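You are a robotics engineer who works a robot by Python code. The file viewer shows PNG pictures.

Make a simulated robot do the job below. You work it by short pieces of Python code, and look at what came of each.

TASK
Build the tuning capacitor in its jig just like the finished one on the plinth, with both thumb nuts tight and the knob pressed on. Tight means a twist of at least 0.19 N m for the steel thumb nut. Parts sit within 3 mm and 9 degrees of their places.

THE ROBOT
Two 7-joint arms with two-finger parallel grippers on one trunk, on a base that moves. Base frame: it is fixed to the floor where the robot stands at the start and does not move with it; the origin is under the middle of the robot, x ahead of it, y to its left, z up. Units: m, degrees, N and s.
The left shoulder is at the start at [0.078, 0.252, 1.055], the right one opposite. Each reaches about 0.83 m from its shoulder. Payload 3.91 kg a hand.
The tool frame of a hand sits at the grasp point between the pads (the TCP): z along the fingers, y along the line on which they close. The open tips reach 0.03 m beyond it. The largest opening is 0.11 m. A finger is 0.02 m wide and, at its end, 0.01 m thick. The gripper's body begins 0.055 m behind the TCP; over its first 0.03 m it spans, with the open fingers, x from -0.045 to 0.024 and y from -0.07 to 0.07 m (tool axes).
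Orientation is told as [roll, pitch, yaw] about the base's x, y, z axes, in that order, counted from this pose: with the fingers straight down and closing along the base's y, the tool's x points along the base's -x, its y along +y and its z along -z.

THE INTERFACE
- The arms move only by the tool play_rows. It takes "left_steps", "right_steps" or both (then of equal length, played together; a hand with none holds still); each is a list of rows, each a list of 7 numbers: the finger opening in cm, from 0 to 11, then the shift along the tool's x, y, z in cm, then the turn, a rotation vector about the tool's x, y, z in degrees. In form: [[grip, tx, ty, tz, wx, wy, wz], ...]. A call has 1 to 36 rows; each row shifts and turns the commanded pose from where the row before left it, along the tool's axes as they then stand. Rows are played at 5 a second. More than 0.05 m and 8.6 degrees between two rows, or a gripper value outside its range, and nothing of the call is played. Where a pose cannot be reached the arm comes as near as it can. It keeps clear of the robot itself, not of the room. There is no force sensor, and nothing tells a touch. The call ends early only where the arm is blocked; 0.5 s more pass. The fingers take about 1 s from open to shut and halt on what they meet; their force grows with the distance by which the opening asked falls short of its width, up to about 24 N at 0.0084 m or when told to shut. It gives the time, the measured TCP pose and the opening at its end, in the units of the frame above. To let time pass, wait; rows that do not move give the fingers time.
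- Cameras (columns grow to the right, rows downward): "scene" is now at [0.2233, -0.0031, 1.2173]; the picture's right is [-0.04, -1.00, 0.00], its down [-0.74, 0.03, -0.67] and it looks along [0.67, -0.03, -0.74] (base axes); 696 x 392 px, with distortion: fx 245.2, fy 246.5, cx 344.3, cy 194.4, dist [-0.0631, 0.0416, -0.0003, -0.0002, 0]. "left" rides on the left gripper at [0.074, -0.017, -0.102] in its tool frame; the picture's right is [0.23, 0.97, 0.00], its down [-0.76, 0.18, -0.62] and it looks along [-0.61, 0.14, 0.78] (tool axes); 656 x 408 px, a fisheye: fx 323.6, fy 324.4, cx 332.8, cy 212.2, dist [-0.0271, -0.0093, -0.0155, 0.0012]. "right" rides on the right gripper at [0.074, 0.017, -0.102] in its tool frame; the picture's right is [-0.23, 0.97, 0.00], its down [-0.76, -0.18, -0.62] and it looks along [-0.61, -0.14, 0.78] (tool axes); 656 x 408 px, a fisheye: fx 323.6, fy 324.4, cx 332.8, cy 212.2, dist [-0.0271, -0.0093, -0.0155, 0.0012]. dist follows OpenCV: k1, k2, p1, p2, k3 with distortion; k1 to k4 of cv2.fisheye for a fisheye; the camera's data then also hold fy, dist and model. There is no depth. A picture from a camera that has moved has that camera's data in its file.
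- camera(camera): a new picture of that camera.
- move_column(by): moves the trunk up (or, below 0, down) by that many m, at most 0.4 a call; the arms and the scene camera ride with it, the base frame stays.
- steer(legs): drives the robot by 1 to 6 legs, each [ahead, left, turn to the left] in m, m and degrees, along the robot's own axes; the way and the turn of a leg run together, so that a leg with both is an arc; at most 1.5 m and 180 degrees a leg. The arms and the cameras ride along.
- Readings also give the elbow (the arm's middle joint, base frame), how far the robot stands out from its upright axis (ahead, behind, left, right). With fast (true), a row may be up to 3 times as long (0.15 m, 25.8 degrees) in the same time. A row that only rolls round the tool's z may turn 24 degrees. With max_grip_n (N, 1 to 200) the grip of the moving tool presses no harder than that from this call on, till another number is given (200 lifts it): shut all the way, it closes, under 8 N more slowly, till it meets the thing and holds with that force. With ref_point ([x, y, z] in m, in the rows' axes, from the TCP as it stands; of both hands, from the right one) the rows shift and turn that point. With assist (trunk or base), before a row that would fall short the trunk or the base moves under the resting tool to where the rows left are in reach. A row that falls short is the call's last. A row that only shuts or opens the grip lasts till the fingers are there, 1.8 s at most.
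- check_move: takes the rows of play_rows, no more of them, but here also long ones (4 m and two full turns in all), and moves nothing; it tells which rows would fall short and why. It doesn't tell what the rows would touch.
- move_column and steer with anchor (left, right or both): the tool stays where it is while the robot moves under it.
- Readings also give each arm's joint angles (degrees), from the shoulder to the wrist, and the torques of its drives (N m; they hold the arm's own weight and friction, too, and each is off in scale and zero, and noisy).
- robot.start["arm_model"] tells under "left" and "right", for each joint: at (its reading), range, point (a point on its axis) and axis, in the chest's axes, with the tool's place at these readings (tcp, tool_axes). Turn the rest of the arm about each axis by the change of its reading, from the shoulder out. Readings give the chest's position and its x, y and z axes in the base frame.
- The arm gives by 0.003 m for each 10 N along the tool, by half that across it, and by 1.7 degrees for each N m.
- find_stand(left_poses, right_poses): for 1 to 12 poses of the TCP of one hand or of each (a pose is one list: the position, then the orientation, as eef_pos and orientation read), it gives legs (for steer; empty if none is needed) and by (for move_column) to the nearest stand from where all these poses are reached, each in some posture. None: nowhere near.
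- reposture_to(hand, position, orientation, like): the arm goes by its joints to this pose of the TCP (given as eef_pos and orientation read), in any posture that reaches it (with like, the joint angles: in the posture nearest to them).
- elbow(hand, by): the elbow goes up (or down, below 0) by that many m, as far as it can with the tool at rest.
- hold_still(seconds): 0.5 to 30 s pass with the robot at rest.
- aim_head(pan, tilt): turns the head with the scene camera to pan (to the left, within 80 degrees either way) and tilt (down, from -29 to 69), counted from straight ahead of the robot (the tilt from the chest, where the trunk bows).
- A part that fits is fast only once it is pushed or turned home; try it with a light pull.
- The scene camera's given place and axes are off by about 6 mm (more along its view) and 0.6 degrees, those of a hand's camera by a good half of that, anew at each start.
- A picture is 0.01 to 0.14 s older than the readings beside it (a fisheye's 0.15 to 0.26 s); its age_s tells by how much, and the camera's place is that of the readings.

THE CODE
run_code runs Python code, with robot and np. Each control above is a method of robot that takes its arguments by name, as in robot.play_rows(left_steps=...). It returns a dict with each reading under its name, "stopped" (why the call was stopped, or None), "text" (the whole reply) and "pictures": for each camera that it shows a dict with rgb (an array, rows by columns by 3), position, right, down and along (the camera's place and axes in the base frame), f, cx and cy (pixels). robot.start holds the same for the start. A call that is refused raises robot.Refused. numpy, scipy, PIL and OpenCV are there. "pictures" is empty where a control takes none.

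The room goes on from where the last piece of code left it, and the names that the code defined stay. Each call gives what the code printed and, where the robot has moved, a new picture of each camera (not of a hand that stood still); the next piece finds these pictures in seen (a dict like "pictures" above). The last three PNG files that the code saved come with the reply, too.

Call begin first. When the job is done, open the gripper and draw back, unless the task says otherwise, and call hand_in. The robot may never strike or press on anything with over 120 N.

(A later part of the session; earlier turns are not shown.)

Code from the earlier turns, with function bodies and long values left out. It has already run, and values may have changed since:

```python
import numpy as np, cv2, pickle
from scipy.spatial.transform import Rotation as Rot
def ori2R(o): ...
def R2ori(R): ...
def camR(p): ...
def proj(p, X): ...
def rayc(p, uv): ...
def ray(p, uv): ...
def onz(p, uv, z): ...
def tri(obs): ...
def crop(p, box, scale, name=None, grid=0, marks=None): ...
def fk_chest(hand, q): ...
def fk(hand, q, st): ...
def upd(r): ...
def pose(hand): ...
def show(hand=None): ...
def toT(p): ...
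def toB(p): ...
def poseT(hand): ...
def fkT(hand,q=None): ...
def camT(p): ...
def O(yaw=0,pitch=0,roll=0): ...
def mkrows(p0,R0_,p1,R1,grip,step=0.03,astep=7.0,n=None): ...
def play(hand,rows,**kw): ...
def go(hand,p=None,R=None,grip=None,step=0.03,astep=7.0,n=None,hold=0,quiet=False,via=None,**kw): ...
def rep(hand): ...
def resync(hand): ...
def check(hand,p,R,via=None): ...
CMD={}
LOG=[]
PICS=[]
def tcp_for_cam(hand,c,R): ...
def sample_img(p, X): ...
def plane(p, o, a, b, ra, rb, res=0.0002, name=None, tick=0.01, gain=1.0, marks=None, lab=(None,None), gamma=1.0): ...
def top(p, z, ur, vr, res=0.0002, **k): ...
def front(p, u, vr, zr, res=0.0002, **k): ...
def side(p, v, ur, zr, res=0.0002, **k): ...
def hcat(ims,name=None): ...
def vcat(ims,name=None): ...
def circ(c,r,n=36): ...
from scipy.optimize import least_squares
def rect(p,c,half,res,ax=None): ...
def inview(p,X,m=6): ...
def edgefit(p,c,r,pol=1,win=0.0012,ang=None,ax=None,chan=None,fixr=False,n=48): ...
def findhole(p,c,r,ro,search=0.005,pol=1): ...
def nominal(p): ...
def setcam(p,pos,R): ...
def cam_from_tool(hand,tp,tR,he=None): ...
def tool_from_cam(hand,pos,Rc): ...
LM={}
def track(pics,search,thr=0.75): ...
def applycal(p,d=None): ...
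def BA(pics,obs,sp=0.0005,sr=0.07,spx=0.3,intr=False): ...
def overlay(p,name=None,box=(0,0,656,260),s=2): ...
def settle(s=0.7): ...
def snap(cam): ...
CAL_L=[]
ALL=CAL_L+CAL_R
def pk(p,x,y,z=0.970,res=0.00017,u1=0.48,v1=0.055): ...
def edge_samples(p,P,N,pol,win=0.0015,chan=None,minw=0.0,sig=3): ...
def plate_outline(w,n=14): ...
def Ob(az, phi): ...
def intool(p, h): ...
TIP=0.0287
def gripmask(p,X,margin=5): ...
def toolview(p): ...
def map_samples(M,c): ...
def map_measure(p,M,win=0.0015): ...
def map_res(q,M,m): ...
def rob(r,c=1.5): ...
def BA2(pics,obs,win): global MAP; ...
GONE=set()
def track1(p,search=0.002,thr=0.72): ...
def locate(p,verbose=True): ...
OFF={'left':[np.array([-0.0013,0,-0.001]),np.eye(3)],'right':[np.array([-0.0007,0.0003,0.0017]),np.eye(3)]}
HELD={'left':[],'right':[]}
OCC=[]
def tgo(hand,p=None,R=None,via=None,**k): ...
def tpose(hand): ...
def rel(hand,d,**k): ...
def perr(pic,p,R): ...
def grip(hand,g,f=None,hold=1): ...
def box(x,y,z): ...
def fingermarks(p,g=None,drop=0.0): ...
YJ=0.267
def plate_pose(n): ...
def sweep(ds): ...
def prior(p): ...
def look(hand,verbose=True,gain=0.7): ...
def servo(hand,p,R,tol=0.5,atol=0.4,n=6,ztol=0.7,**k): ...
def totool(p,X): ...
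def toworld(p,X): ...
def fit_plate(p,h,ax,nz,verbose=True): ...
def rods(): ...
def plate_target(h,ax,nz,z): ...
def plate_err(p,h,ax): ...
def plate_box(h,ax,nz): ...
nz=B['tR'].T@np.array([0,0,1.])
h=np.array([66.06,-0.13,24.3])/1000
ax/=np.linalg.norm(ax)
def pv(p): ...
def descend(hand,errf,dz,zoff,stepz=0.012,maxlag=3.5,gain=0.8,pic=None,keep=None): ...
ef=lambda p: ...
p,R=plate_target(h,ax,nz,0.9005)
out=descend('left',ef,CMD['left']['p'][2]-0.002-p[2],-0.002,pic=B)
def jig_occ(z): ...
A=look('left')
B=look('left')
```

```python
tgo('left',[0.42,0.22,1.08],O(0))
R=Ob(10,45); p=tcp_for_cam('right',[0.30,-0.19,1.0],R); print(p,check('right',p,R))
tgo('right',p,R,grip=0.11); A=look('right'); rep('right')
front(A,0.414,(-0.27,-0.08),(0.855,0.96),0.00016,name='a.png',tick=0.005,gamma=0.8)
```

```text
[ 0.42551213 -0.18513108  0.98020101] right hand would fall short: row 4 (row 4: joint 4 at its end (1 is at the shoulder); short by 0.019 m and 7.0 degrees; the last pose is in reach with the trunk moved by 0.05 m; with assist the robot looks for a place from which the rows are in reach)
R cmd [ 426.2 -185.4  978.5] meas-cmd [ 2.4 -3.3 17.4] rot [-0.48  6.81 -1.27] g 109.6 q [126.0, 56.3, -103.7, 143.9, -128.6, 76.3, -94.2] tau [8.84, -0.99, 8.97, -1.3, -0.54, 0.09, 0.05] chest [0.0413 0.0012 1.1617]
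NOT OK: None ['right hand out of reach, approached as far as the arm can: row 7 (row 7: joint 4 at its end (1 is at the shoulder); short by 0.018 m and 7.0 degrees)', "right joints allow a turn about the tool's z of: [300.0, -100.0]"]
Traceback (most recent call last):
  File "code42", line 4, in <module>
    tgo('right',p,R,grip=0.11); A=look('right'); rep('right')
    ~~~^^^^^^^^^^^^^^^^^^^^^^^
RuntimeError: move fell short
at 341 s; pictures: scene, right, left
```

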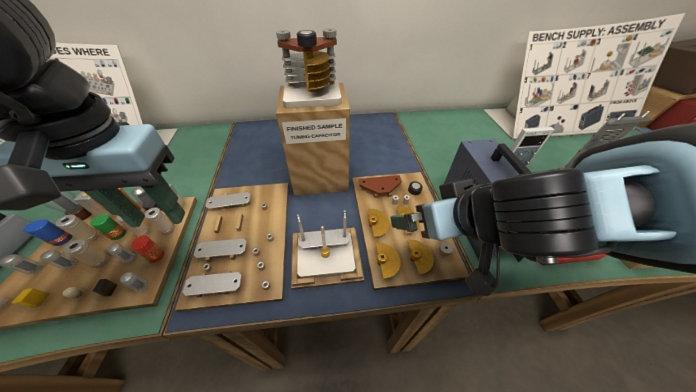

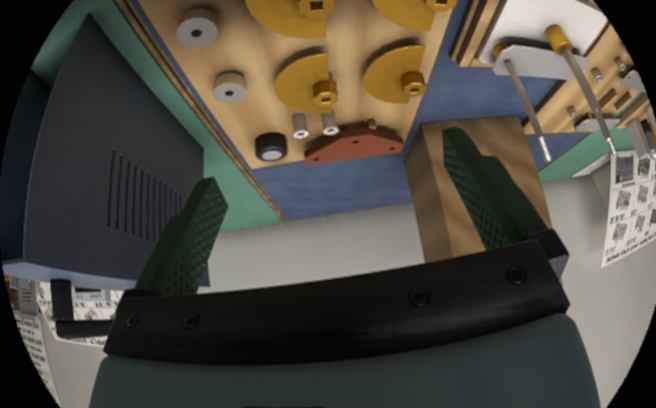

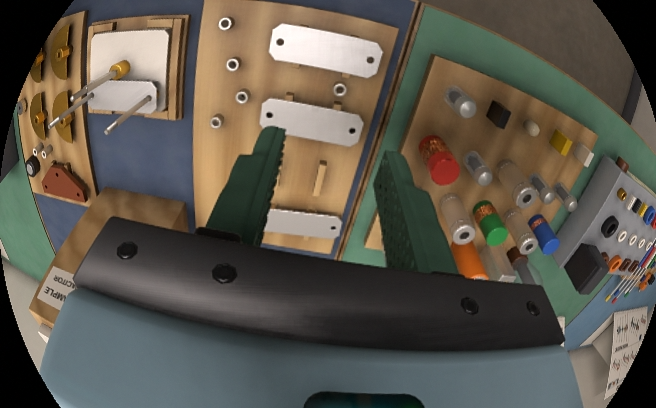

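```python
saveoff=[OFF['right'][0].copy(),OFF['right'][1].copy()]
A=look('right'); OFF['right']=saveoff
vcat([front(A,0.506,(-0.27,-0.08),(0.855,0.925),0.00015,tick=0.005,gamma=0.8),front(A,0.58,(-0.27,-0.08),(0.855,0.925),0.00015,tick=0.005,gamma=0.8)],'a.png')
old=dict(CMD['right']); resync('right'); now=dict(CMD['right'])
go('right',CMD['right']['p']+[0.02,0,0.04],Rot.from_euler('y',14,degrees=True).as_matrix()@CMD['right']['R']); settle(); rep('right')
print(old['p'],now['p'])
```

```text
loc: edges 43 holes 1 med 0.48 dev [ 0.55 -0.71 -0.25] sd [0.11 0.11 0.09] true [ 429.02 -190.01  996.35] [  0.72 -38.23   8.22]
R cmd [ 449.  -188.6 1036.2] meas-cmd [ 0.7 -0.3  2.8] rot [-0.23 -0.11  0.02] g 109.6 q [132.4, 53.5, -97.8, 131.0, -100.5, 77.2, -108.2] tau [10.03, -1.46, 9.8, -2.75, -0.44, 0.07, 0.1] chest [0.0416 0.0012 1.1616]
R cmd [ 449.  -188.6 1036.2] meas-cmd [ 0.4 -0.1  2.6] rot [-0.31 -0.22 -0.02] g 109.6 q [132.4, 53.4, -97.9, 131.1, -100.8, 77.2, -108.0] tau [9.44, -0.88, 9.39, -2.56, -0.41, 0.0, 0.1] chest [0.0415 0.0012 1.1616]
[ 0.42621213 -0.18543108  0.97850101] [ 0.42901731 -0.1885985   0.9962    ]
at 343 s; pictures: scene, right, a.png
```

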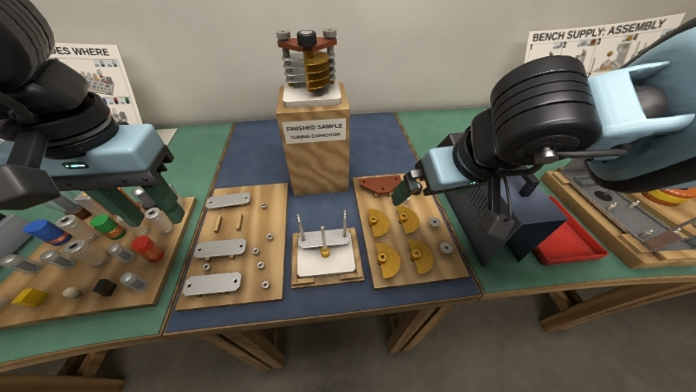

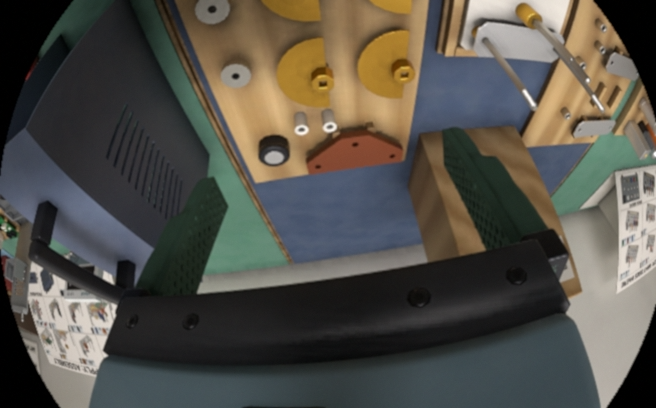

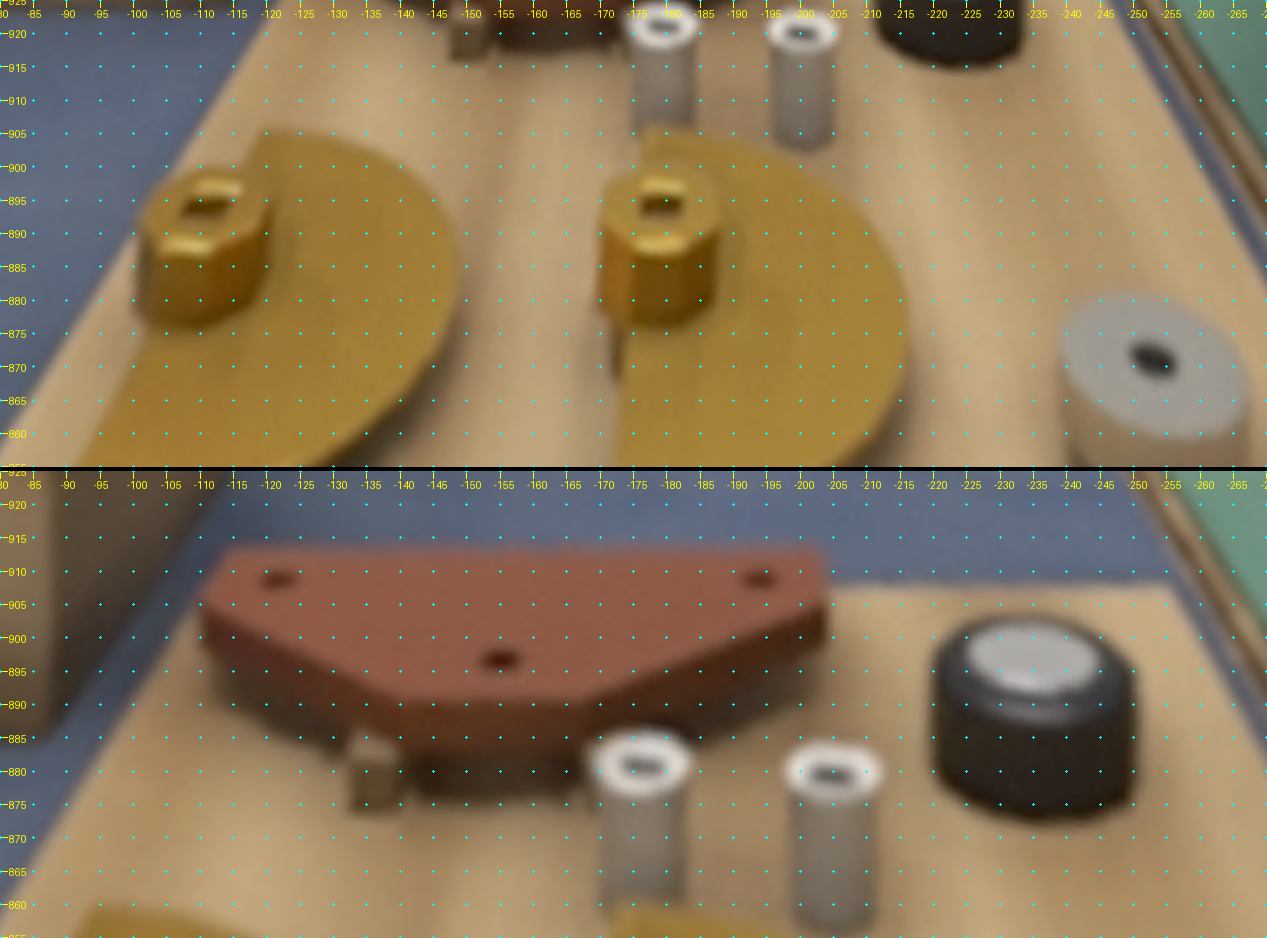

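```python
for n in ['v1','v2','v3','v4','t1','t2','n1','n2','bL','bR','bC','knob']: print(n,(LM[n]['X']*1000).round(2),end='; ')
OFF['right'][0]=np.array([0.0003,0,0.0025]); OFF['right'][1]=np.eye(3)
Rv=O(YJ); c=LM['v1']['X'].copy(); c[2]=0.8945
tgo('right',[c[0],c[1],1.0],Rv,grip=0.03); look('right',gain=1)
A=servo('right',[c[0],c[1]-0.0005,c[2]+TIP+0.004],Rv)
GONE.add('v1')
def octa(c,ap=0.009,yaw=0):
    t=np.radians(22.5+45*np.arange(8)+yaw); return c+ap/np.cos(np.pi/8)*np.stack([np.cos(t),np.sin(t),0*t],1)
def sq(c,a=0.0035): return c+a*np.array([[1,1,0],[1,-1,0],[-1,1,0],[-1,-1,0]])
A2=servo('right',[c[0],c[1]-0.0005,c[2]+TIP-0.008],Rv,tol=0.8)
print(grip('right',0.0,16)); B=look('right')
hcat([top(x,c[2],(c[0]-0.025,c[0]+0.025),(c[1]-0.022,c[1]+0.022),0.0001,tick=0.005,marks=np.vstack([octa(c),sq(c)])) for x in (A,A2,B)],'a.png')
print((totool(B,c)*1000).round(2)); rep('right')
```

```text
v1 [ 413.71 -111.41  893.88]; v2 [ 414.02 -179.21  894.37]; v3 [ 505.73 -111.04  894.16]; v4 [ 505.9  -178.95  894.64]; t1 [ 563.95 -177.02  889.45]; t2 [ 562.04 -203.75  889.52]; n1 [ 423.37 -247.84  884.89]; n2 [ 488.96 -247.27  884.61]; bL [ 625.79 -110.7   888.68]; bR [ 626.13 -194.64  888.87]; bC [ 597.02 -152.79  888.78]; knob [ 598.42 -237.85  888.49];   loc: edges 63 holes 3 med 0.68 dev [-0.3  -0.66  0.17] sd [0.15 0.11 0.1 ] true [ 412.04 -112.41  998.33] [-0.36 -0.24  0.04]
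  servo 1 err [ 0.46 -0.17 -0.34] [ 0.16 -0.17 -0.12] sd [0.07 0.07 0.09] n 59 dev [ 0.5 -0.8  0.1] 
  servo 0 err [ 0.42  0.53 -0.09] [-0.02 -0.13  0.37] sd [0.07 0.07 0.1 ] n 51 dev [-0.3 -0.5 -0.8] 
0.0176
  loc: edges 52 holes 1 med 0.48 dev [-0.18 -0.42 -0.94] sd [0.07 0.07 0.1 ] true [ 414.29 -111.33  914.84] [ 0.02 -0.13  0.65]
[ 0.63 -0.08 20.34]
R cmd [ 414.5 -109.8  914.8] meas-cmd [ 0.9 -1.4  1.1] rot [ 0.08 -0.4   0.17] g 17.6 q [119.6, 32.8, -104.5, 117.3, -92.1, 77.5, -96.3] tau [11.83, -0.1, 10.1, -0.75, -0.02, 0.15, 0.09] chest [0.0402 0.0008 1.1645]
at 351 s; pictures: scene, right, a.png
```

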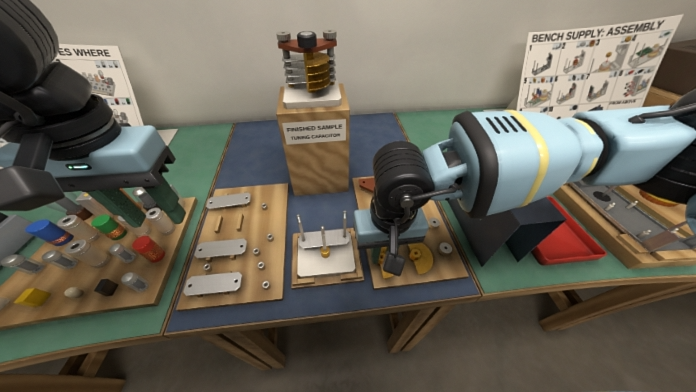

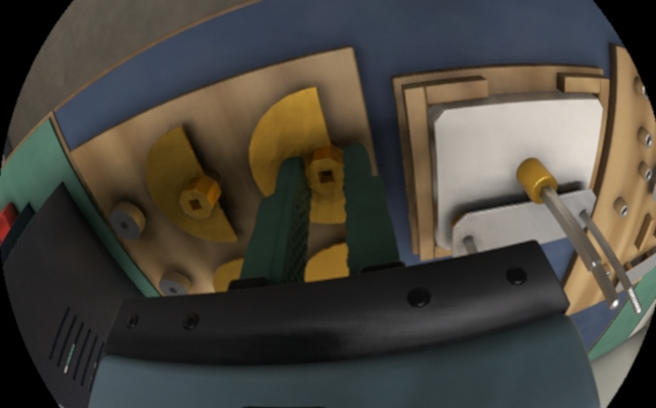

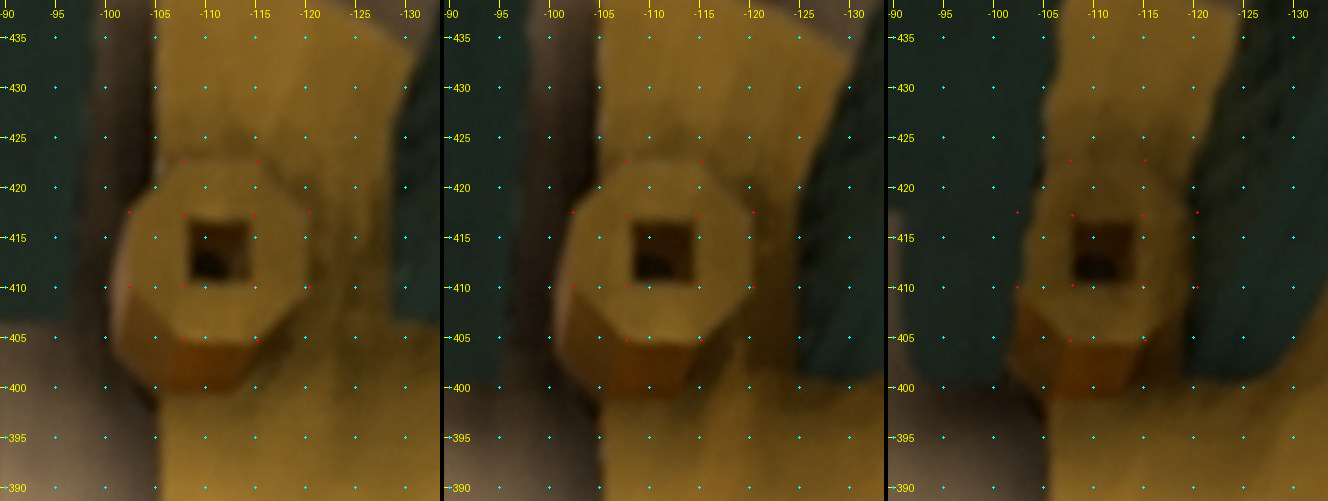

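```python
lib13 = r'''
def fit_square(p,h,ax,nz,a=0.0032,verbose=True):
    q=toolview(p); b=np.cross(nz,ax); s=np.linspace(-0.0018,0.0018,7)
    for it in range(3):
        es=[]
        for n,t in ((ax,b),(-ax,b),(b,ax),(-b,ax)):
            ee,w=edge_samples(q,h+a*n+s[:,None]*t,np.tile(n,(len(s),1)),1,win=0.0012,chan=[0.6,0.6,0]); es.append(np.median(ee))
        h=h+ax*(es[0]-es[1])/2+b*(es[2]-es[3])/2
    if verbose: print('  square',(h*1000).round(2),'size',np.round((2*a+np.array([es[0]+es[1],es[2]+es[3]]))*1000,2))
    return h
def vane_box(h,ax,nz):   # ax: ahead (+u) in the tool frame
    b=np.cross(nz,ax); t=np.linspace(0,np.pi,9)
    return np.array([h-0.013*nz+0.040*(np.cos(x)*ax-np.sin(x)*b) for x in t]+[h-0.013*nz+s*0.040*ax+0.004*b for s in (-1,1)]+[h+0.01*b+s*0.01*ax-k*nz for s in(-1,1) for k in (0,0.014)])
def part_target(h,ax,nz,X,yaw):
    """tool pose that puts the part's point h at X, its axis upright and its ax at azimuth yaw"""
    d=np.array([np.cos(np.radians(yaw)),np.sin(np.radians(yaw)),0]); up=np.array([0,0,1.])
    R=np.array([d,np.cross(up,d),up]).T@np.array([ax,np.cross(nz,ax),nz])
    return np.array(X)-R@h,R
def tview(p,h,ax,nz,half=0.02,res=0.0001,marks=None,gamma=0.8,dz=0,half2=None):
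    h2=half if half2 is None else half2
    return plane(toolview(p),h+dz*nz,np.cross(nz,ax),ax,(half,-half),(-h2,h2),res,tick=0.005,marks=marks,gamma=gamma)
def frame_of(p,yaw):
    nz=p['tR'].T@np.array([0,0,1.]); ax=p['tR'].T@np.array([np.cos(np.radians(yaw)),np.sin(np.radians(yaw)),0]); return ax,nz
def ring(h,ax,nz,r,n=12):
    t=np.linspace(0,2*np.pi,n,endpoint=False); return h+r*(np.cos(t)[:,None]*ax+np.sin(t)[:,None]*np.cross(nz,ax))
'''
open('lib13.py','w').write(lib13); exec(lib13)
ax,nz=frame_of(B,YJ); h=fit_square(B,totool(B,c),ax,nz); HELD['right']=[vane_box(h,ax,nz)]
rel('right',[0,0,0.02],step=0.004); A=look('right'); h=fit_square(A,h,ax,nz); rep('right')
b=np.cross(nz,ax)
i1=tview(A,h,ax,nz,0.045,0.00016,marks=np.array([h-0.012*nz+0.003*b+s*ax for s in np.linspace(-0.038,0.038,9)]),dz=-0.012)
SHc=rods()[2]
i2=vcat([hcat([top(CAL_L[i],z,(0.428,0.449),(-0.013,0.008),0.000075,tick=0.005,gamma=0.8,marks=sq(np.array([SHc[0],SHc[1],z]),0.003)) for i in (12,16)]) for z in (0.8985,0.956)])
hcat([i1,i2],'a.png')
```

```text
square [ 0.87  0.42 20.34] size [6.  6.2]
  loc: edges 67 holes 2 med 0.58 dev [-0.46 -0.44 -0.35] sd [0.07 0.07 0.08] true [ 414.02 -111.34  934.57] [ 0.05 -0.13  0.63]
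  square [ 0.9   0.32 20.34] size [6.  6.3]
R cmd [ 414.5 -109.8  934.8] meas-cmd [ 0.1 -1.7  0.5] rot [ 0.08 -0.4   0.17] g 17.6 q [121.3, 33.2, -102.8, 117.8, -89.7, 79.2, -96.6] tau [11.68, -0.19, 10.23, -1.01, -0.04, 0.16, 0.07] chest [0.0402 0.0008 1.1645]
at 353 s; pictures: scene, right, a.png
```

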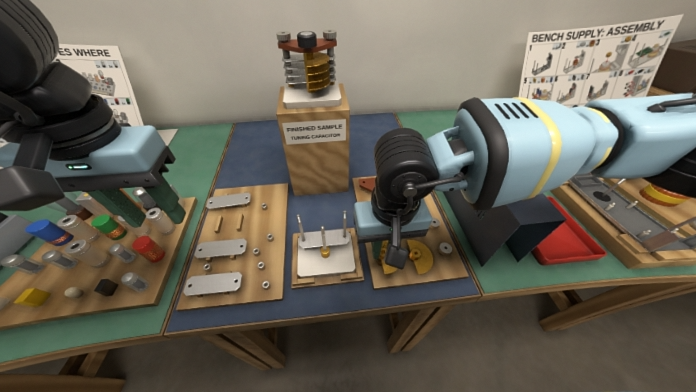

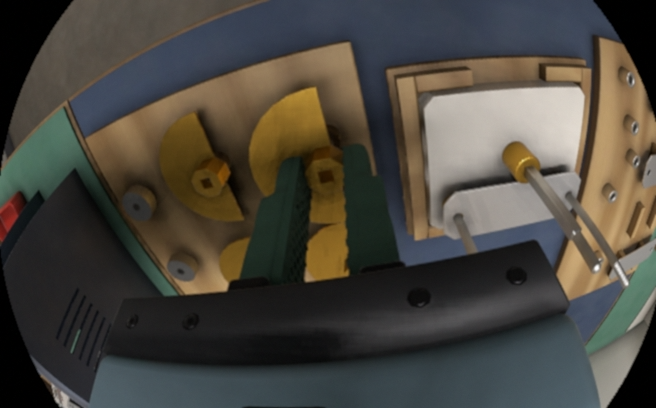

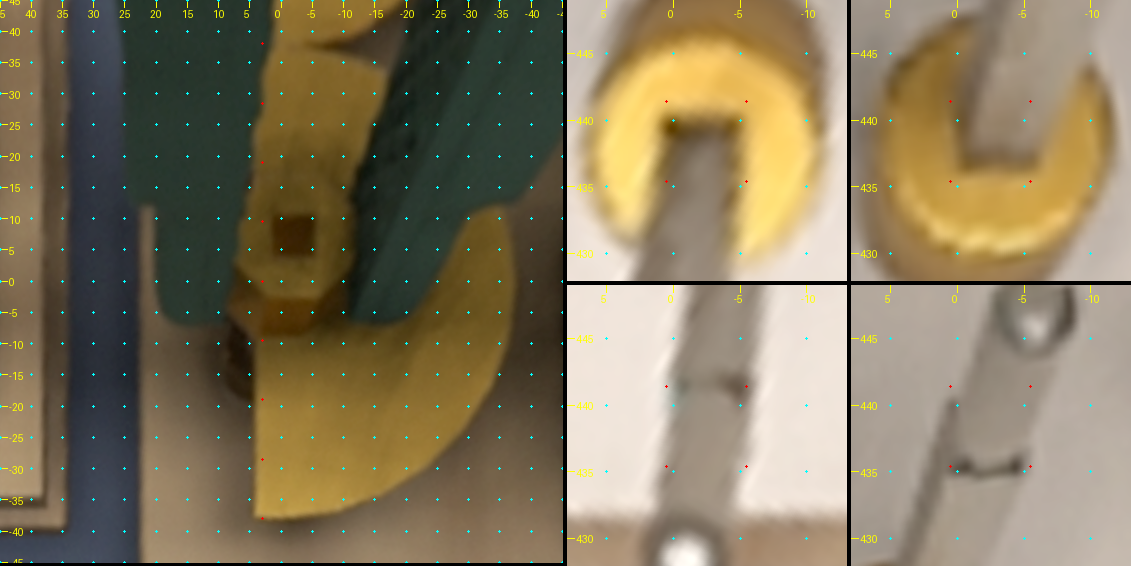

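```python
SHc=np.array([0.4382,-0.00247,0.976])
p,R=part_target(h,ax,nz,SHc+[0,0,0.014+0.002],YJ); p0=tpose('right')[0]
tgo('right',p+[0,0,0.012],R,via=[([p0[0],p0[1],p[2]+0.012],None)]); look('right',gain=1)
A=servo('right',p,R,tol=0.35,atol=0.4,n=10); fit_square(A,h,ax,nz)
ef=lambda p:(toworld(p,h-0.014*nz)-SHc)*1000
print(ef(A).round(2)); rep('right')
crop(A,(200,20,500,260),4,'a.png',marks=np.vstack([proj(A,np.array(rods())),A['m'][1]]))
```

```text
loc: edges 63 holes 7 med 0.45 dev [ 0.41 -1.   -0.63] sd [0.1  0.08 0.1 ] true [ 439.1    -2.06 1023.45] [ 0.05 -0.15  0.62]
  servo 0 err [ 0.15 -0.02  0.5 ] [ 0.04  0.01 -0.03] sd [0.09 0.08 0.1 ] n 60 dev [ 0.8 -1.2  0.4] 
  square [ 0.92  0.47 20.34] size [5.95 6.25]
[ 0.15 -0.    2.5 ]
R cmd [ 439.5   -2.  1013.4] meas-cmd [-1.  -0.5 -1.5] rot [ 0.09 -0.38  0.04] g 17.6 q [129.2, 14.6, -96.5, 100.6, -77.6, 84.6, -95.8] tau [13.05, 0.5, 10.56, -2.76, -0.01, 0.15, 0.09] chest [0.0418 0.0015 1.1585]
at 357 s; pictures: scene, right, a.png
```

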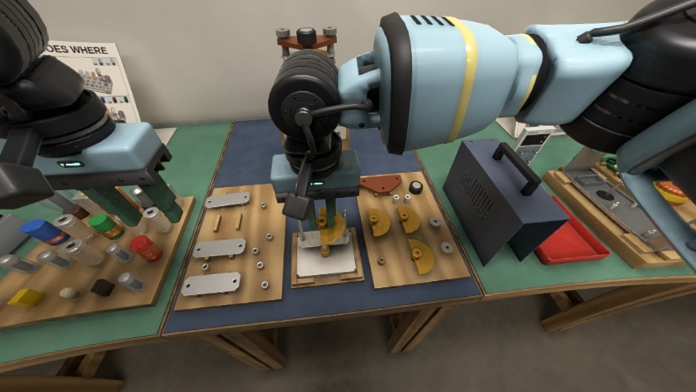

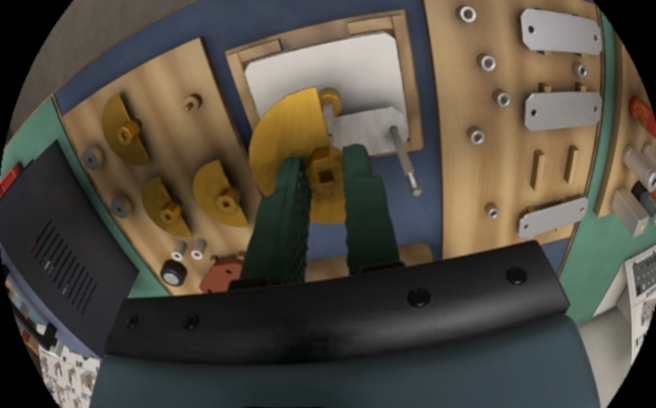

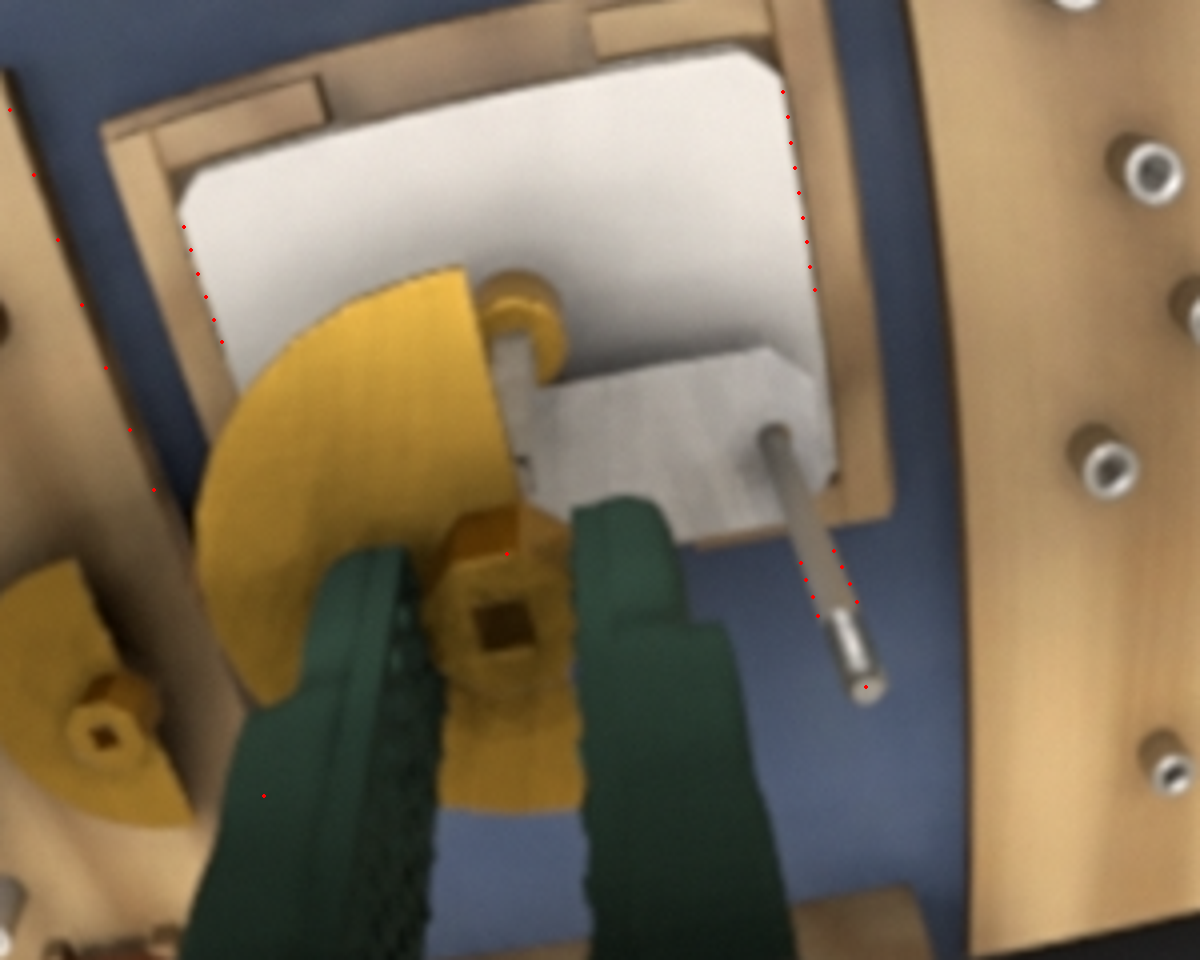

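```python
zoff=OFF['right'][0][2]; print(zoff)
out=descend('right',ef,0.006,zoff,pic=A,gain=0.5,maxlag=2)
if out[-1]['tp'][2]-out[-1]['cp'][2]-zoff<0.002:
    out=descend('right',ef,0.022,zoff,stepz=0.0075,pic=out[-1],maxlag=2.5)
B=out[-1]; print(ef(B)); fit_square(B,h,ax,nz)
tview(B,h,ax,nz,0.025,0.0001,marks=ring(h,ax,nz,0.0045,8)).save('a.png')
```

```text
-0.000675802509719392
  z 1007.8 err [0.2  0.03] lag 1.1 cmd [439.4  -2. ] tau [12.92, 1.01, 10.62, -2.82, -0.03, 0.16, 0.11]
  z 1001.0 err [ 0.17 -0.07] lag 1.7 cmd [439.3  -2. ] tau [12.54, 1.59, 9.5, -2.63, -0.04, 0.64, 0.1]
  z 992.2 err [ 0.08 -0.24] lag 0.2 cmd [439.1  -1.9] tau [12.98, 0.62, 10.71, -2.72, -0.06, 0.18, 0.1]
  z 985.5 err [0.02 0.17] lag 0.8 cmd [439.   -1.7] tau [12.73, 0.1, 11.18, -2.66, -0.07, -0.21, 0.1]
[  0.02095701   0.16531728 -24.82330297]
  square [ 1.05  0.52 20.34] size [6.6  4.95]
at 363 s; pictures: scene, right, a.png
```

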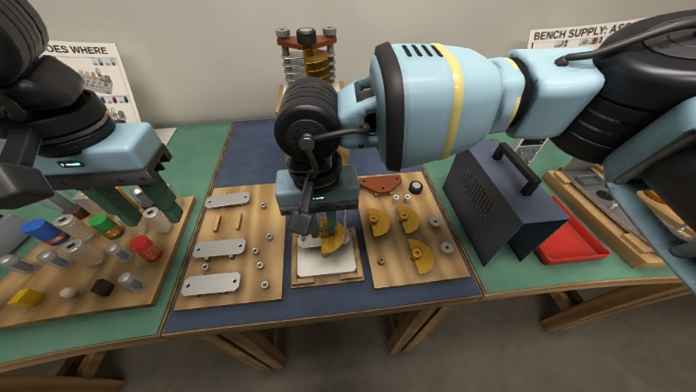

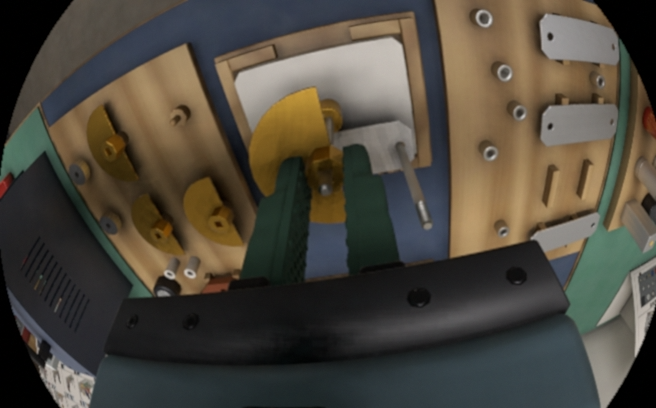

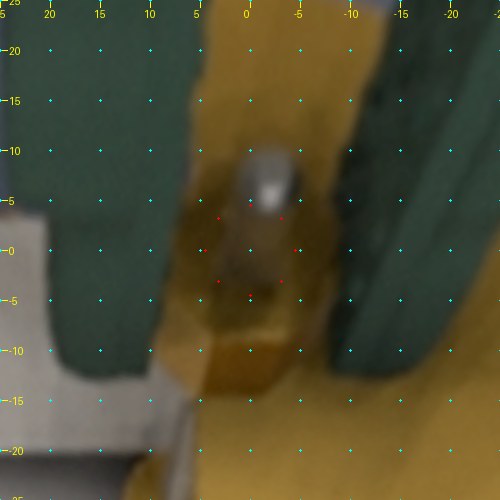

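```python
zoff=-0.0003
zb=toworld(B,h-0.014*nz)[2]
out=descend('right',ef,(B['cp'][2]+zoff)-(B['tp'][2]-(zb-0.9015)),zoff,pic=B,maxlag=3.5,gain=1.0)
B=out[-1]; print(ef(B)+[0,0,976])
```

```text
z 975.6 err [-0.44  0.09] lag 0.4 cmd [439.   -1.9] tau [12.77, 0.07, 10.67, -1.62, 0.31, 0.15, 0.11]
  z 965.4 err [ 0.28 -0.25] lag 0.0 cmd [439.5  -2. ] tau [12.79, 1.2, 9.99, -2.09, 0.0, 0.55, 0.1]
  z 955.1 err [0.26 0.16] lag -0.5 cmd [439.2  -1.8] tau [13.01, 0.62, 10.89, -2.0, 0.0, 0.08, 0.1]
  z 945.2 err [-0.05  0.11] lag -0.5 cmd [438.9  -1.9] tau [12.77, 0.89, 10.7, -1.77, -0.01, 0.17, 0.1]
  z 935.8 err [-0.33 -0.27] lag -0.1 cmd [439.  -2.] tau [12.75, 0.72, 10.36, -1.63, -0.06, 0.2, 0.1]
[ -0.32566219  -0.27130192 901.44035215]
at 371 s; pictures: scene, right
```

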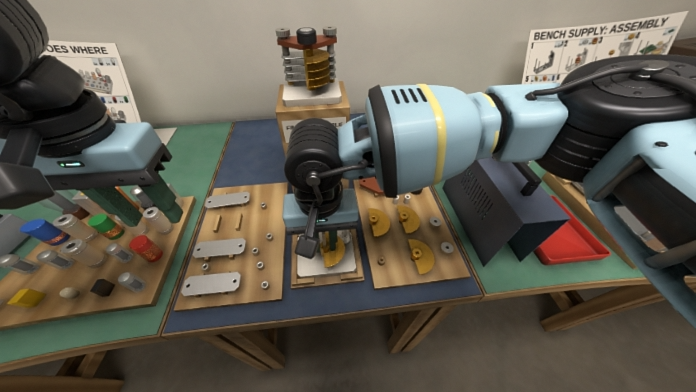

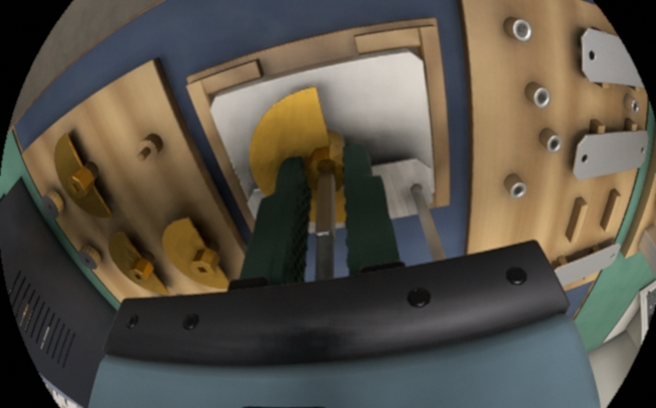

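```python
print(grip('right',0.027,hold=2)); HELD['right']=[]
OCC.append(np.array([SHc*[1,1,0]+[0.04*np.cos(t),-0.04*np.sin(t),0.902] for t in np.linspace(-0.15,np.pi+0.15,12)]))
rel('right',[0,0,0.10],step=0.02)
tgo('right',[0.43,-0.19,1.03],O(YJ))
def sideL():
    R=Ob(-55,52); p=tcp_for_cam('left',[0.335,0.175,1.0],R); t=check('left',p,R)
    assert 'every row' in t, t
    o=[OFF['left'][0].copy(),OFF['left'][1].copy()]
    tgo('left',p,R,grip=0.11); A=look('left'); OFF['left']=o
    return A
def stackview(A,name=None,zr=(0.875,0.995),c=None,half=0.065,res=0.00013):
    c=np.array([0.455,-0.0025,0]) if c is None else np.array([c[0],c[1],0]); d=c-A['position']; d[2]=0; d/=np.linalg.norm(d)
    return plane(A,c,[d[1],-d[0],0],[0,0,1],(-half,half),zr,res,name=name,tick=0.005,gamma=0.8)
A=sideL(); rep('left'); stackview(A,'a.png',zr=(0.865,0.96))
```

```text
0.0268
  loc: edges 43 holes 0 med 0.66 dev [-0.33 -0.73  0.05] sd [0.18 0.21 0.26] true [419.8   81.78 995.71] [  0.15 -51.95 -54.91]
L cmd [421.7  81.6 998.1] meas-cmd [-2.3  0.4 -3.4] rot [0.25 0.01 0.25] g 110.0 q [101.4, 54.4, -85.4, 138.7, -130.9, 48.0, -139.3] tau [13.08, 2.03, 6.44, 0.93, -0.49, -0.64, 0.01] chest [0.0397 0.0014 1.1663]
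at 378 s; pictures: scene, right, left, a.png
```

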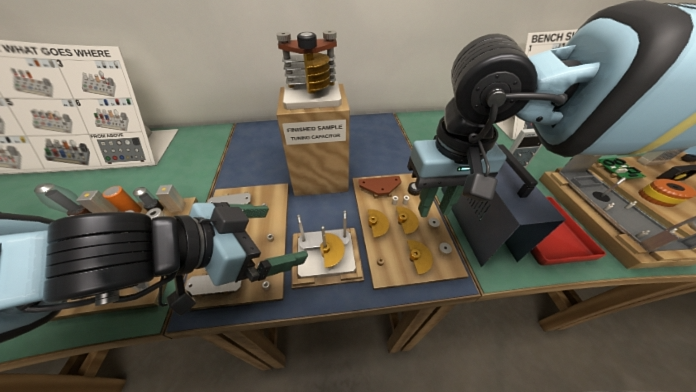

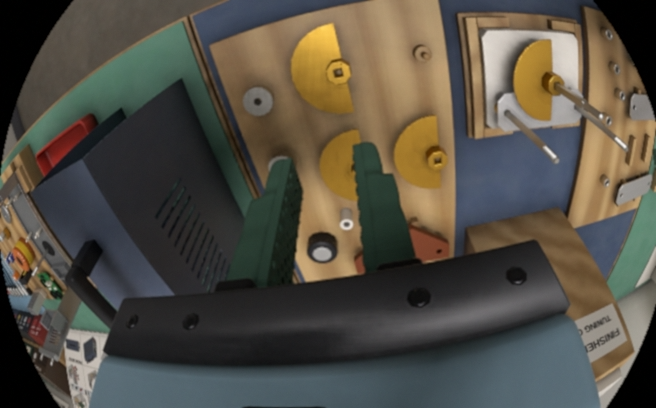

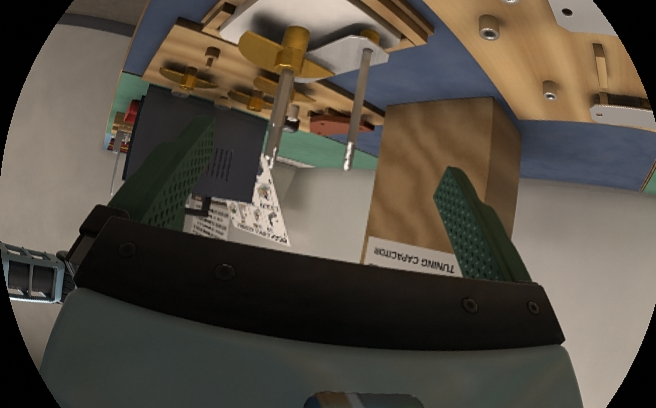

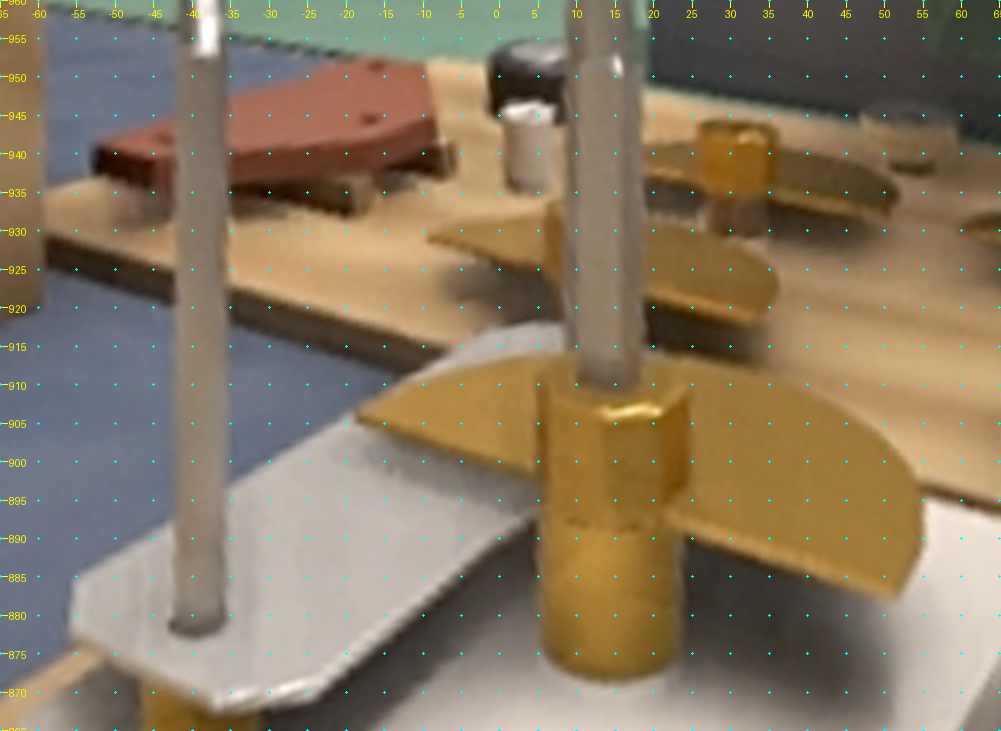

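```python
i1=hcat([stackview(A,c=rods()[0],half=0.018,zr=(0.878,0.925),res=0.0001),stackview(A,c=SHc,half=0.018,zr=(0.878,0.925),res=0.0001)])
def pick_round(hand,name,ztop,depth,yaw=YJ,opening=0.024,force=12,r=0.0037,ro=0.006,zc=1.02,show=True):
    c=LM[name]['X'].copy(); c[2]=ztop; R=O(yaw); yb=R@np.array([0,0.0004,0]); p0,R0_=tpose(hand)
    tgo(hand,[c[0],c[1],0.97],R,grip=opening,via=[([p0[0],p0[1],max(p0[2],zc)],None),([c[0],c[1],zc],R)]); look(hand,False,gain=1)
    A=servo(hand,c-yb+[0,0,TIP+0.004],R,tol=0.7,atol=0.5,ztol=1)
    c1,rf,e=edgefit(A,c,r); print('  seen at',((c1-c)*1000).round(2),round(rf*1000,2))
    assert np.linalg.norm(c1-c)<0.0012
    GONE.add(name)
    A2=servo(hand,c-yb+[0,0,TIP-depth],R,tol=0.8,atol=0.5,ztol=0.8)
    print('  grip',grip(hand,0.0,force)); B=look(hand,False,gain=0)
    ax,nz=frame_of(B,yaw); h0=totool(B,c); HELD[hand]=[np.vstack([ring(h0,ax,nz,ro+0.001),ring(h0-(ztop-0.8695)*nz,ax,nz,ro+0.001)])]
    rel(hand,[0,0,0.015],step=0.005); C=look(hand,False); ims=[]
    for P in (A2,B,C):
        hh=totool(P,c) if P is A2 else h0
        h1,rf,e=edgefit(toolview(P),hh,r,ax=(ax,np.cross(nz,ax))); print('  map',(hh*1000).round(2),'fit',(h1*1000).round(2),round(rf*1000,2),round(e*1000,2),'grip',P['grip'])
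        ims.append(tview(P,hh,ax,nz,0.014,0.0001,marks=np.vstack([ring(hh,ax,nz,r),ring(hh,ax,nz,ro)]),gamma=0.7))
    return h0,h1,ax,nz,hcat(ims)
tgo('left',[0.42,0.15,1.04],O(0))
h0,h1,ax,nz,im=pick_round('left','s1',0.8816,0.007); vcat([i1,im],'a.png')
```

```text
servo 2 err [-0.54  0.01  0.66] [-0.19 -0.08 -0.24] sd [0.07 0.08 0.15] n 53 dev [-1.3  0.1 -0.8] 
  seen at [0.43 0.27 0.  ] 4.03
  servo 2 err [-0.24  0.05 -0.4 ] [ 0.29 -0.09  0.22] sd [0.13 0.12 0.27] n 45 dev [-0.3 -0.4 -0.4] 
  grip 0.0124
  map [-0.2   0.24 21.3 ] fit [-0.82  0.8  21.3 ] 3.95 0.12 grip 0.024
  map [ 0.14 -0.45 20.93] fit [-0.26  0.38 20.93] 4.05 0.1 grip 0.0124
  map [ 0.14 -0.45 20.93] fit [-0.78  0.33 20.93] 3.54 0.2 grip 0.0124
at 397 s; pictures: scene, left, a.png
```

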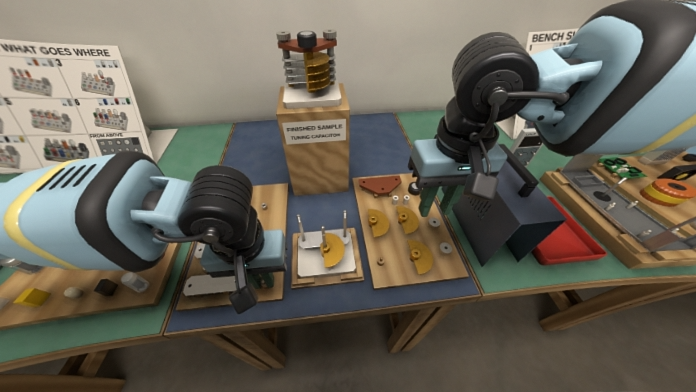

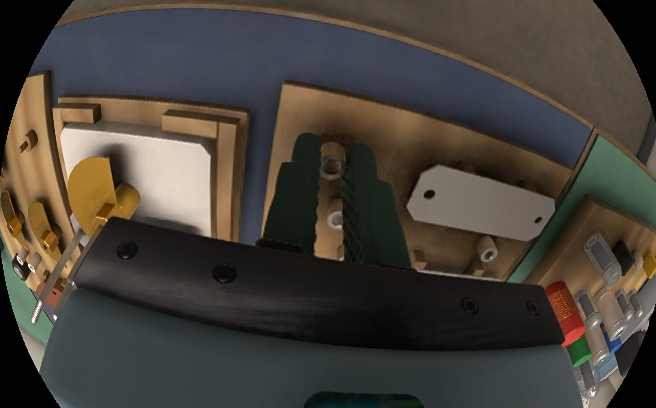

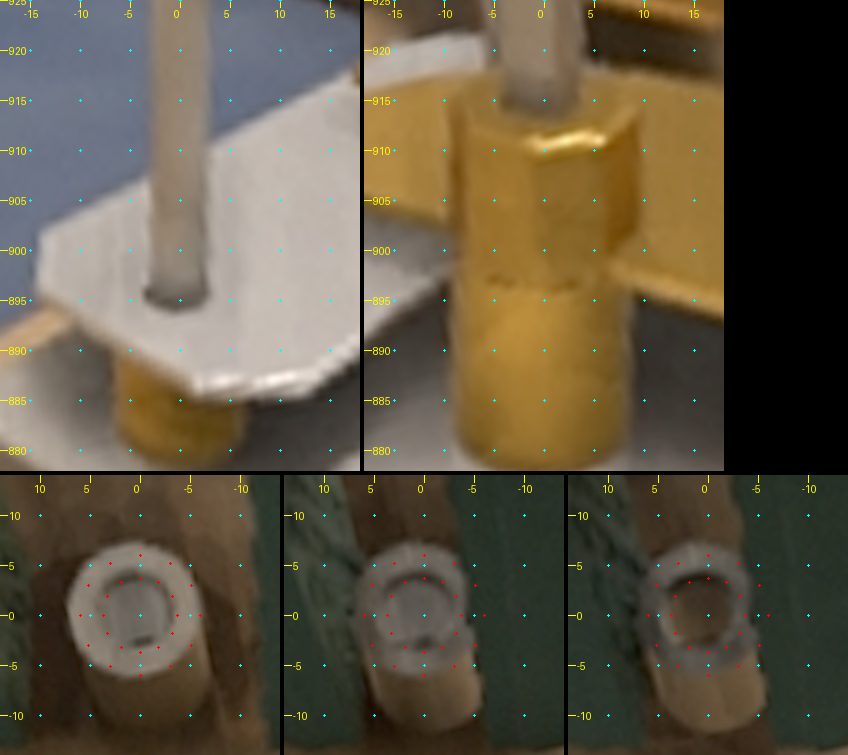

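```python
def fit_rim(name,r,z,pics,span=80,chan=(0,0,1),pol=-1):
    x=np.r_[LM[name]['X'][:2],z,r]
    for it in range(2):
        M=[]
        for p in pics:
            c=np.r_[x[:3]]
            if not gripmask(p,circ(c,r+0.002,8),2).all(): continue
            d=c-p['position']
            if np.hypot(*d[:2])>-1.0*d[2]: continue
            t=np.arctan2(d[1],d[0])+np.radians(np.linspace(-span,span,15)); N=np.stack([np.cos(t),np.sin(t),0*t],1)
            e,w=edge_samples(p,c+x[3]*N,N,pol,win=0.0012,chan=chan)
            for j in np.where(w>0.6)[0]: M.append((p['position'],c+(x[3]+e[j])*N[j]))
        Cc=np.array([m[0] for m in M]); X=np.array([m[1] for m in M])
        f=lambda x:(np.linalg.norm((Cc+(X-Cc)*((x[2]-Cc[:,2])/(X[:,2]-Cc[:,2]))[:,None])[:,:2]-x[:2],axis=1)-x[3])*1000
        s=least_squares(f,x,loss='cauchy',f_scale=0.15,x_scale=0.001); x=s.x
    print(name,(x*1000).round(2),'was',(LM[name]['X']*1000).round(2),len(M),np.median(np.abs(s.fun)).round(2)); return x
RIM={}
for n in ['s1','s2','s3','s4','s5','s6']: RIM[n]=fit_rim(n,0.0065,0.882,CAL_L)
for n in ['t1','t2']: RIM[n]=fit_rim(n,0.0065,0.8895,ALL)
A2=PICS[-3]; print(A2['d'][:3]*1000, A2['sd'][:3]*1000)
crop(A2,(0,0,656,290),2,'a.png',marks=A2['m'][1])
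```

```text
s1 [387.89 112.12 881.43   6.19] was [387.89 112.07 881.59] 210 0.16
s2 [428.47 125.47 881.69   6.13] was [428.38 125.45 881.39] 240 0.18
s3 [460.97 138.92 882.     6.06] was [460.93 138.98 881.42] 250 0.21
s4 [492.95 113.78 882.43   6.02] was [493.03 113.55 881.67] 218 0.26
s5 [581.86 135.53 881.93   5.99] was [581.85 135.41 881.77] 143 0.25
s6 [435.23 231.75 881.67   6.12] was [435.21 232.03 881.07] 159 0.21
t1 [ 563.97 -176.89  890.3     6.48] was [ 563.95 -177.02  889.45] 225 0.19
t2 [ 562.06 -203.68  890.17    6.52] was [ 562.04 -203.75  889.52] 195 0.21
[-0.25511739 -0.3630146  -0.40306697] [0.12501471 0.11752038 0.27063614]
at 397 s; pictures: a.png
```

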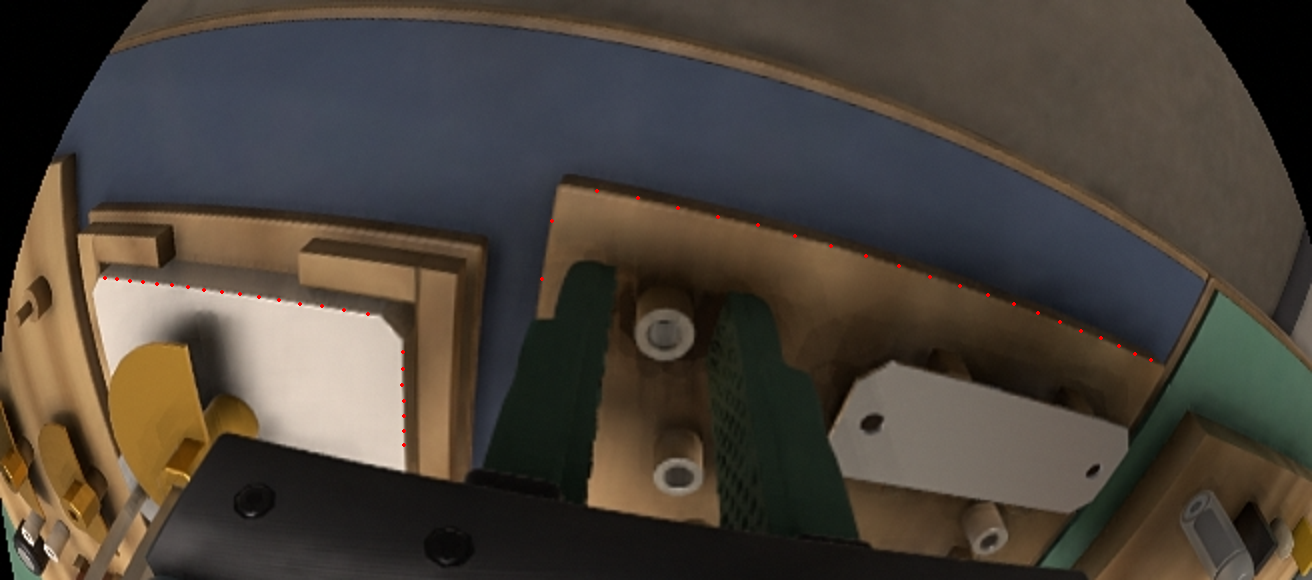

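```python
for n in RIM: LM[n]['X']=np.r_[(RIM[n][:2]+LM[n]['X'][:2])/2,0.8818 if n[0]=='s' else 0.8901]
def place_round(hand,h,ax,nz,L,rod,zfinal,yaw=YJ,tol=0.35,maxlag=2.2,first=0.006):
    """h: centre of the top face; L: length; rod: tip; zfinal: height of the bottom face at release"""
    p,R=part_target(h,ax,nz,rod+[0,0,L+0.002],yaw); p0=tpose(hand)[0]; zc=max(p[2]+0.012,p0[2])
    tgo(hand,p+[0,0,0.008],R,via=[([p0[0],p0[1],zc],None),([p[0],p[1],zc],R)]); look(hand,False,gain=1)
    A=servo(hand,p,R,tol=tol,atol=0.5,n=10)
    ef=lambda p:(toworld(p,h-L*nz)-rod)*1000
    zoff=(OFF[hand][0][2]+A['tp'][2]-A['cp'][2])/2; print('  hover',ef(A).round(2),'zoff',round(zoff*1000,1),A['tau'])
    out=descend(hand,ef,first,zoff,pic=A,gain=0.4,maxlag=maxlag); B=out[-1]
    return A,B,ef,zoff
def lower_to(hand,B,ef,rod,zoff,zfinal,stepz=0.014,maxlag=3.5):
    zb=ef(B)[2]/1000+rod[2]
    out=descend(hand,ef,(B['cp'][2]+zoff)-(B['tp'][2]-(zb-zfinal)),zoff,pic=B,maxlag=maxlag,gain=0.8,stepz=stepz)
    print('  bottom at',round(ef(out[-1])[2]+rod[2]*1000,1)); return out[-1]
def rv(P,h,ax,nz,r=0.0037,ro=0.0065): return tview(P,h,ax,nz,0.014,0.0001,marks=np.vstack([ring(h,ax,nz,r),ring(h,ax,nz,ro)]),gamma=0.7,half2=0.02)
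PL,PR,_=rods()
h=np.array([-0.00025,0.00038,0.0208])
A,B,ef,zoff=place_round('left',h,ax,nz,0.012,PL,0.897)
hcat([rv(A,h,ax,nz),rv(B,h,ax,nz)],'a.png')
```

```text
servo 4 err [ 0.14  0.03 -0.14] [0.18 0.02 0.05] sd [0.08 0.08 0.08] n 73 dev [-1.   0.1 -0.5] 
  hover [0.13 0.13 1.86] zoff -1.8 [18.39, 1.2, 7.63, -0.69, -0.11, -0.05, -0.01]
  z 1004.7 err [-0.24  0.09] lag -0.5 cmd [467.6  39.6] tau [18.63, 0.35, 7.63, -0.65, -0.06, -0.08, 0.0]
at 407 s; pictures: scene, left, a.png
```

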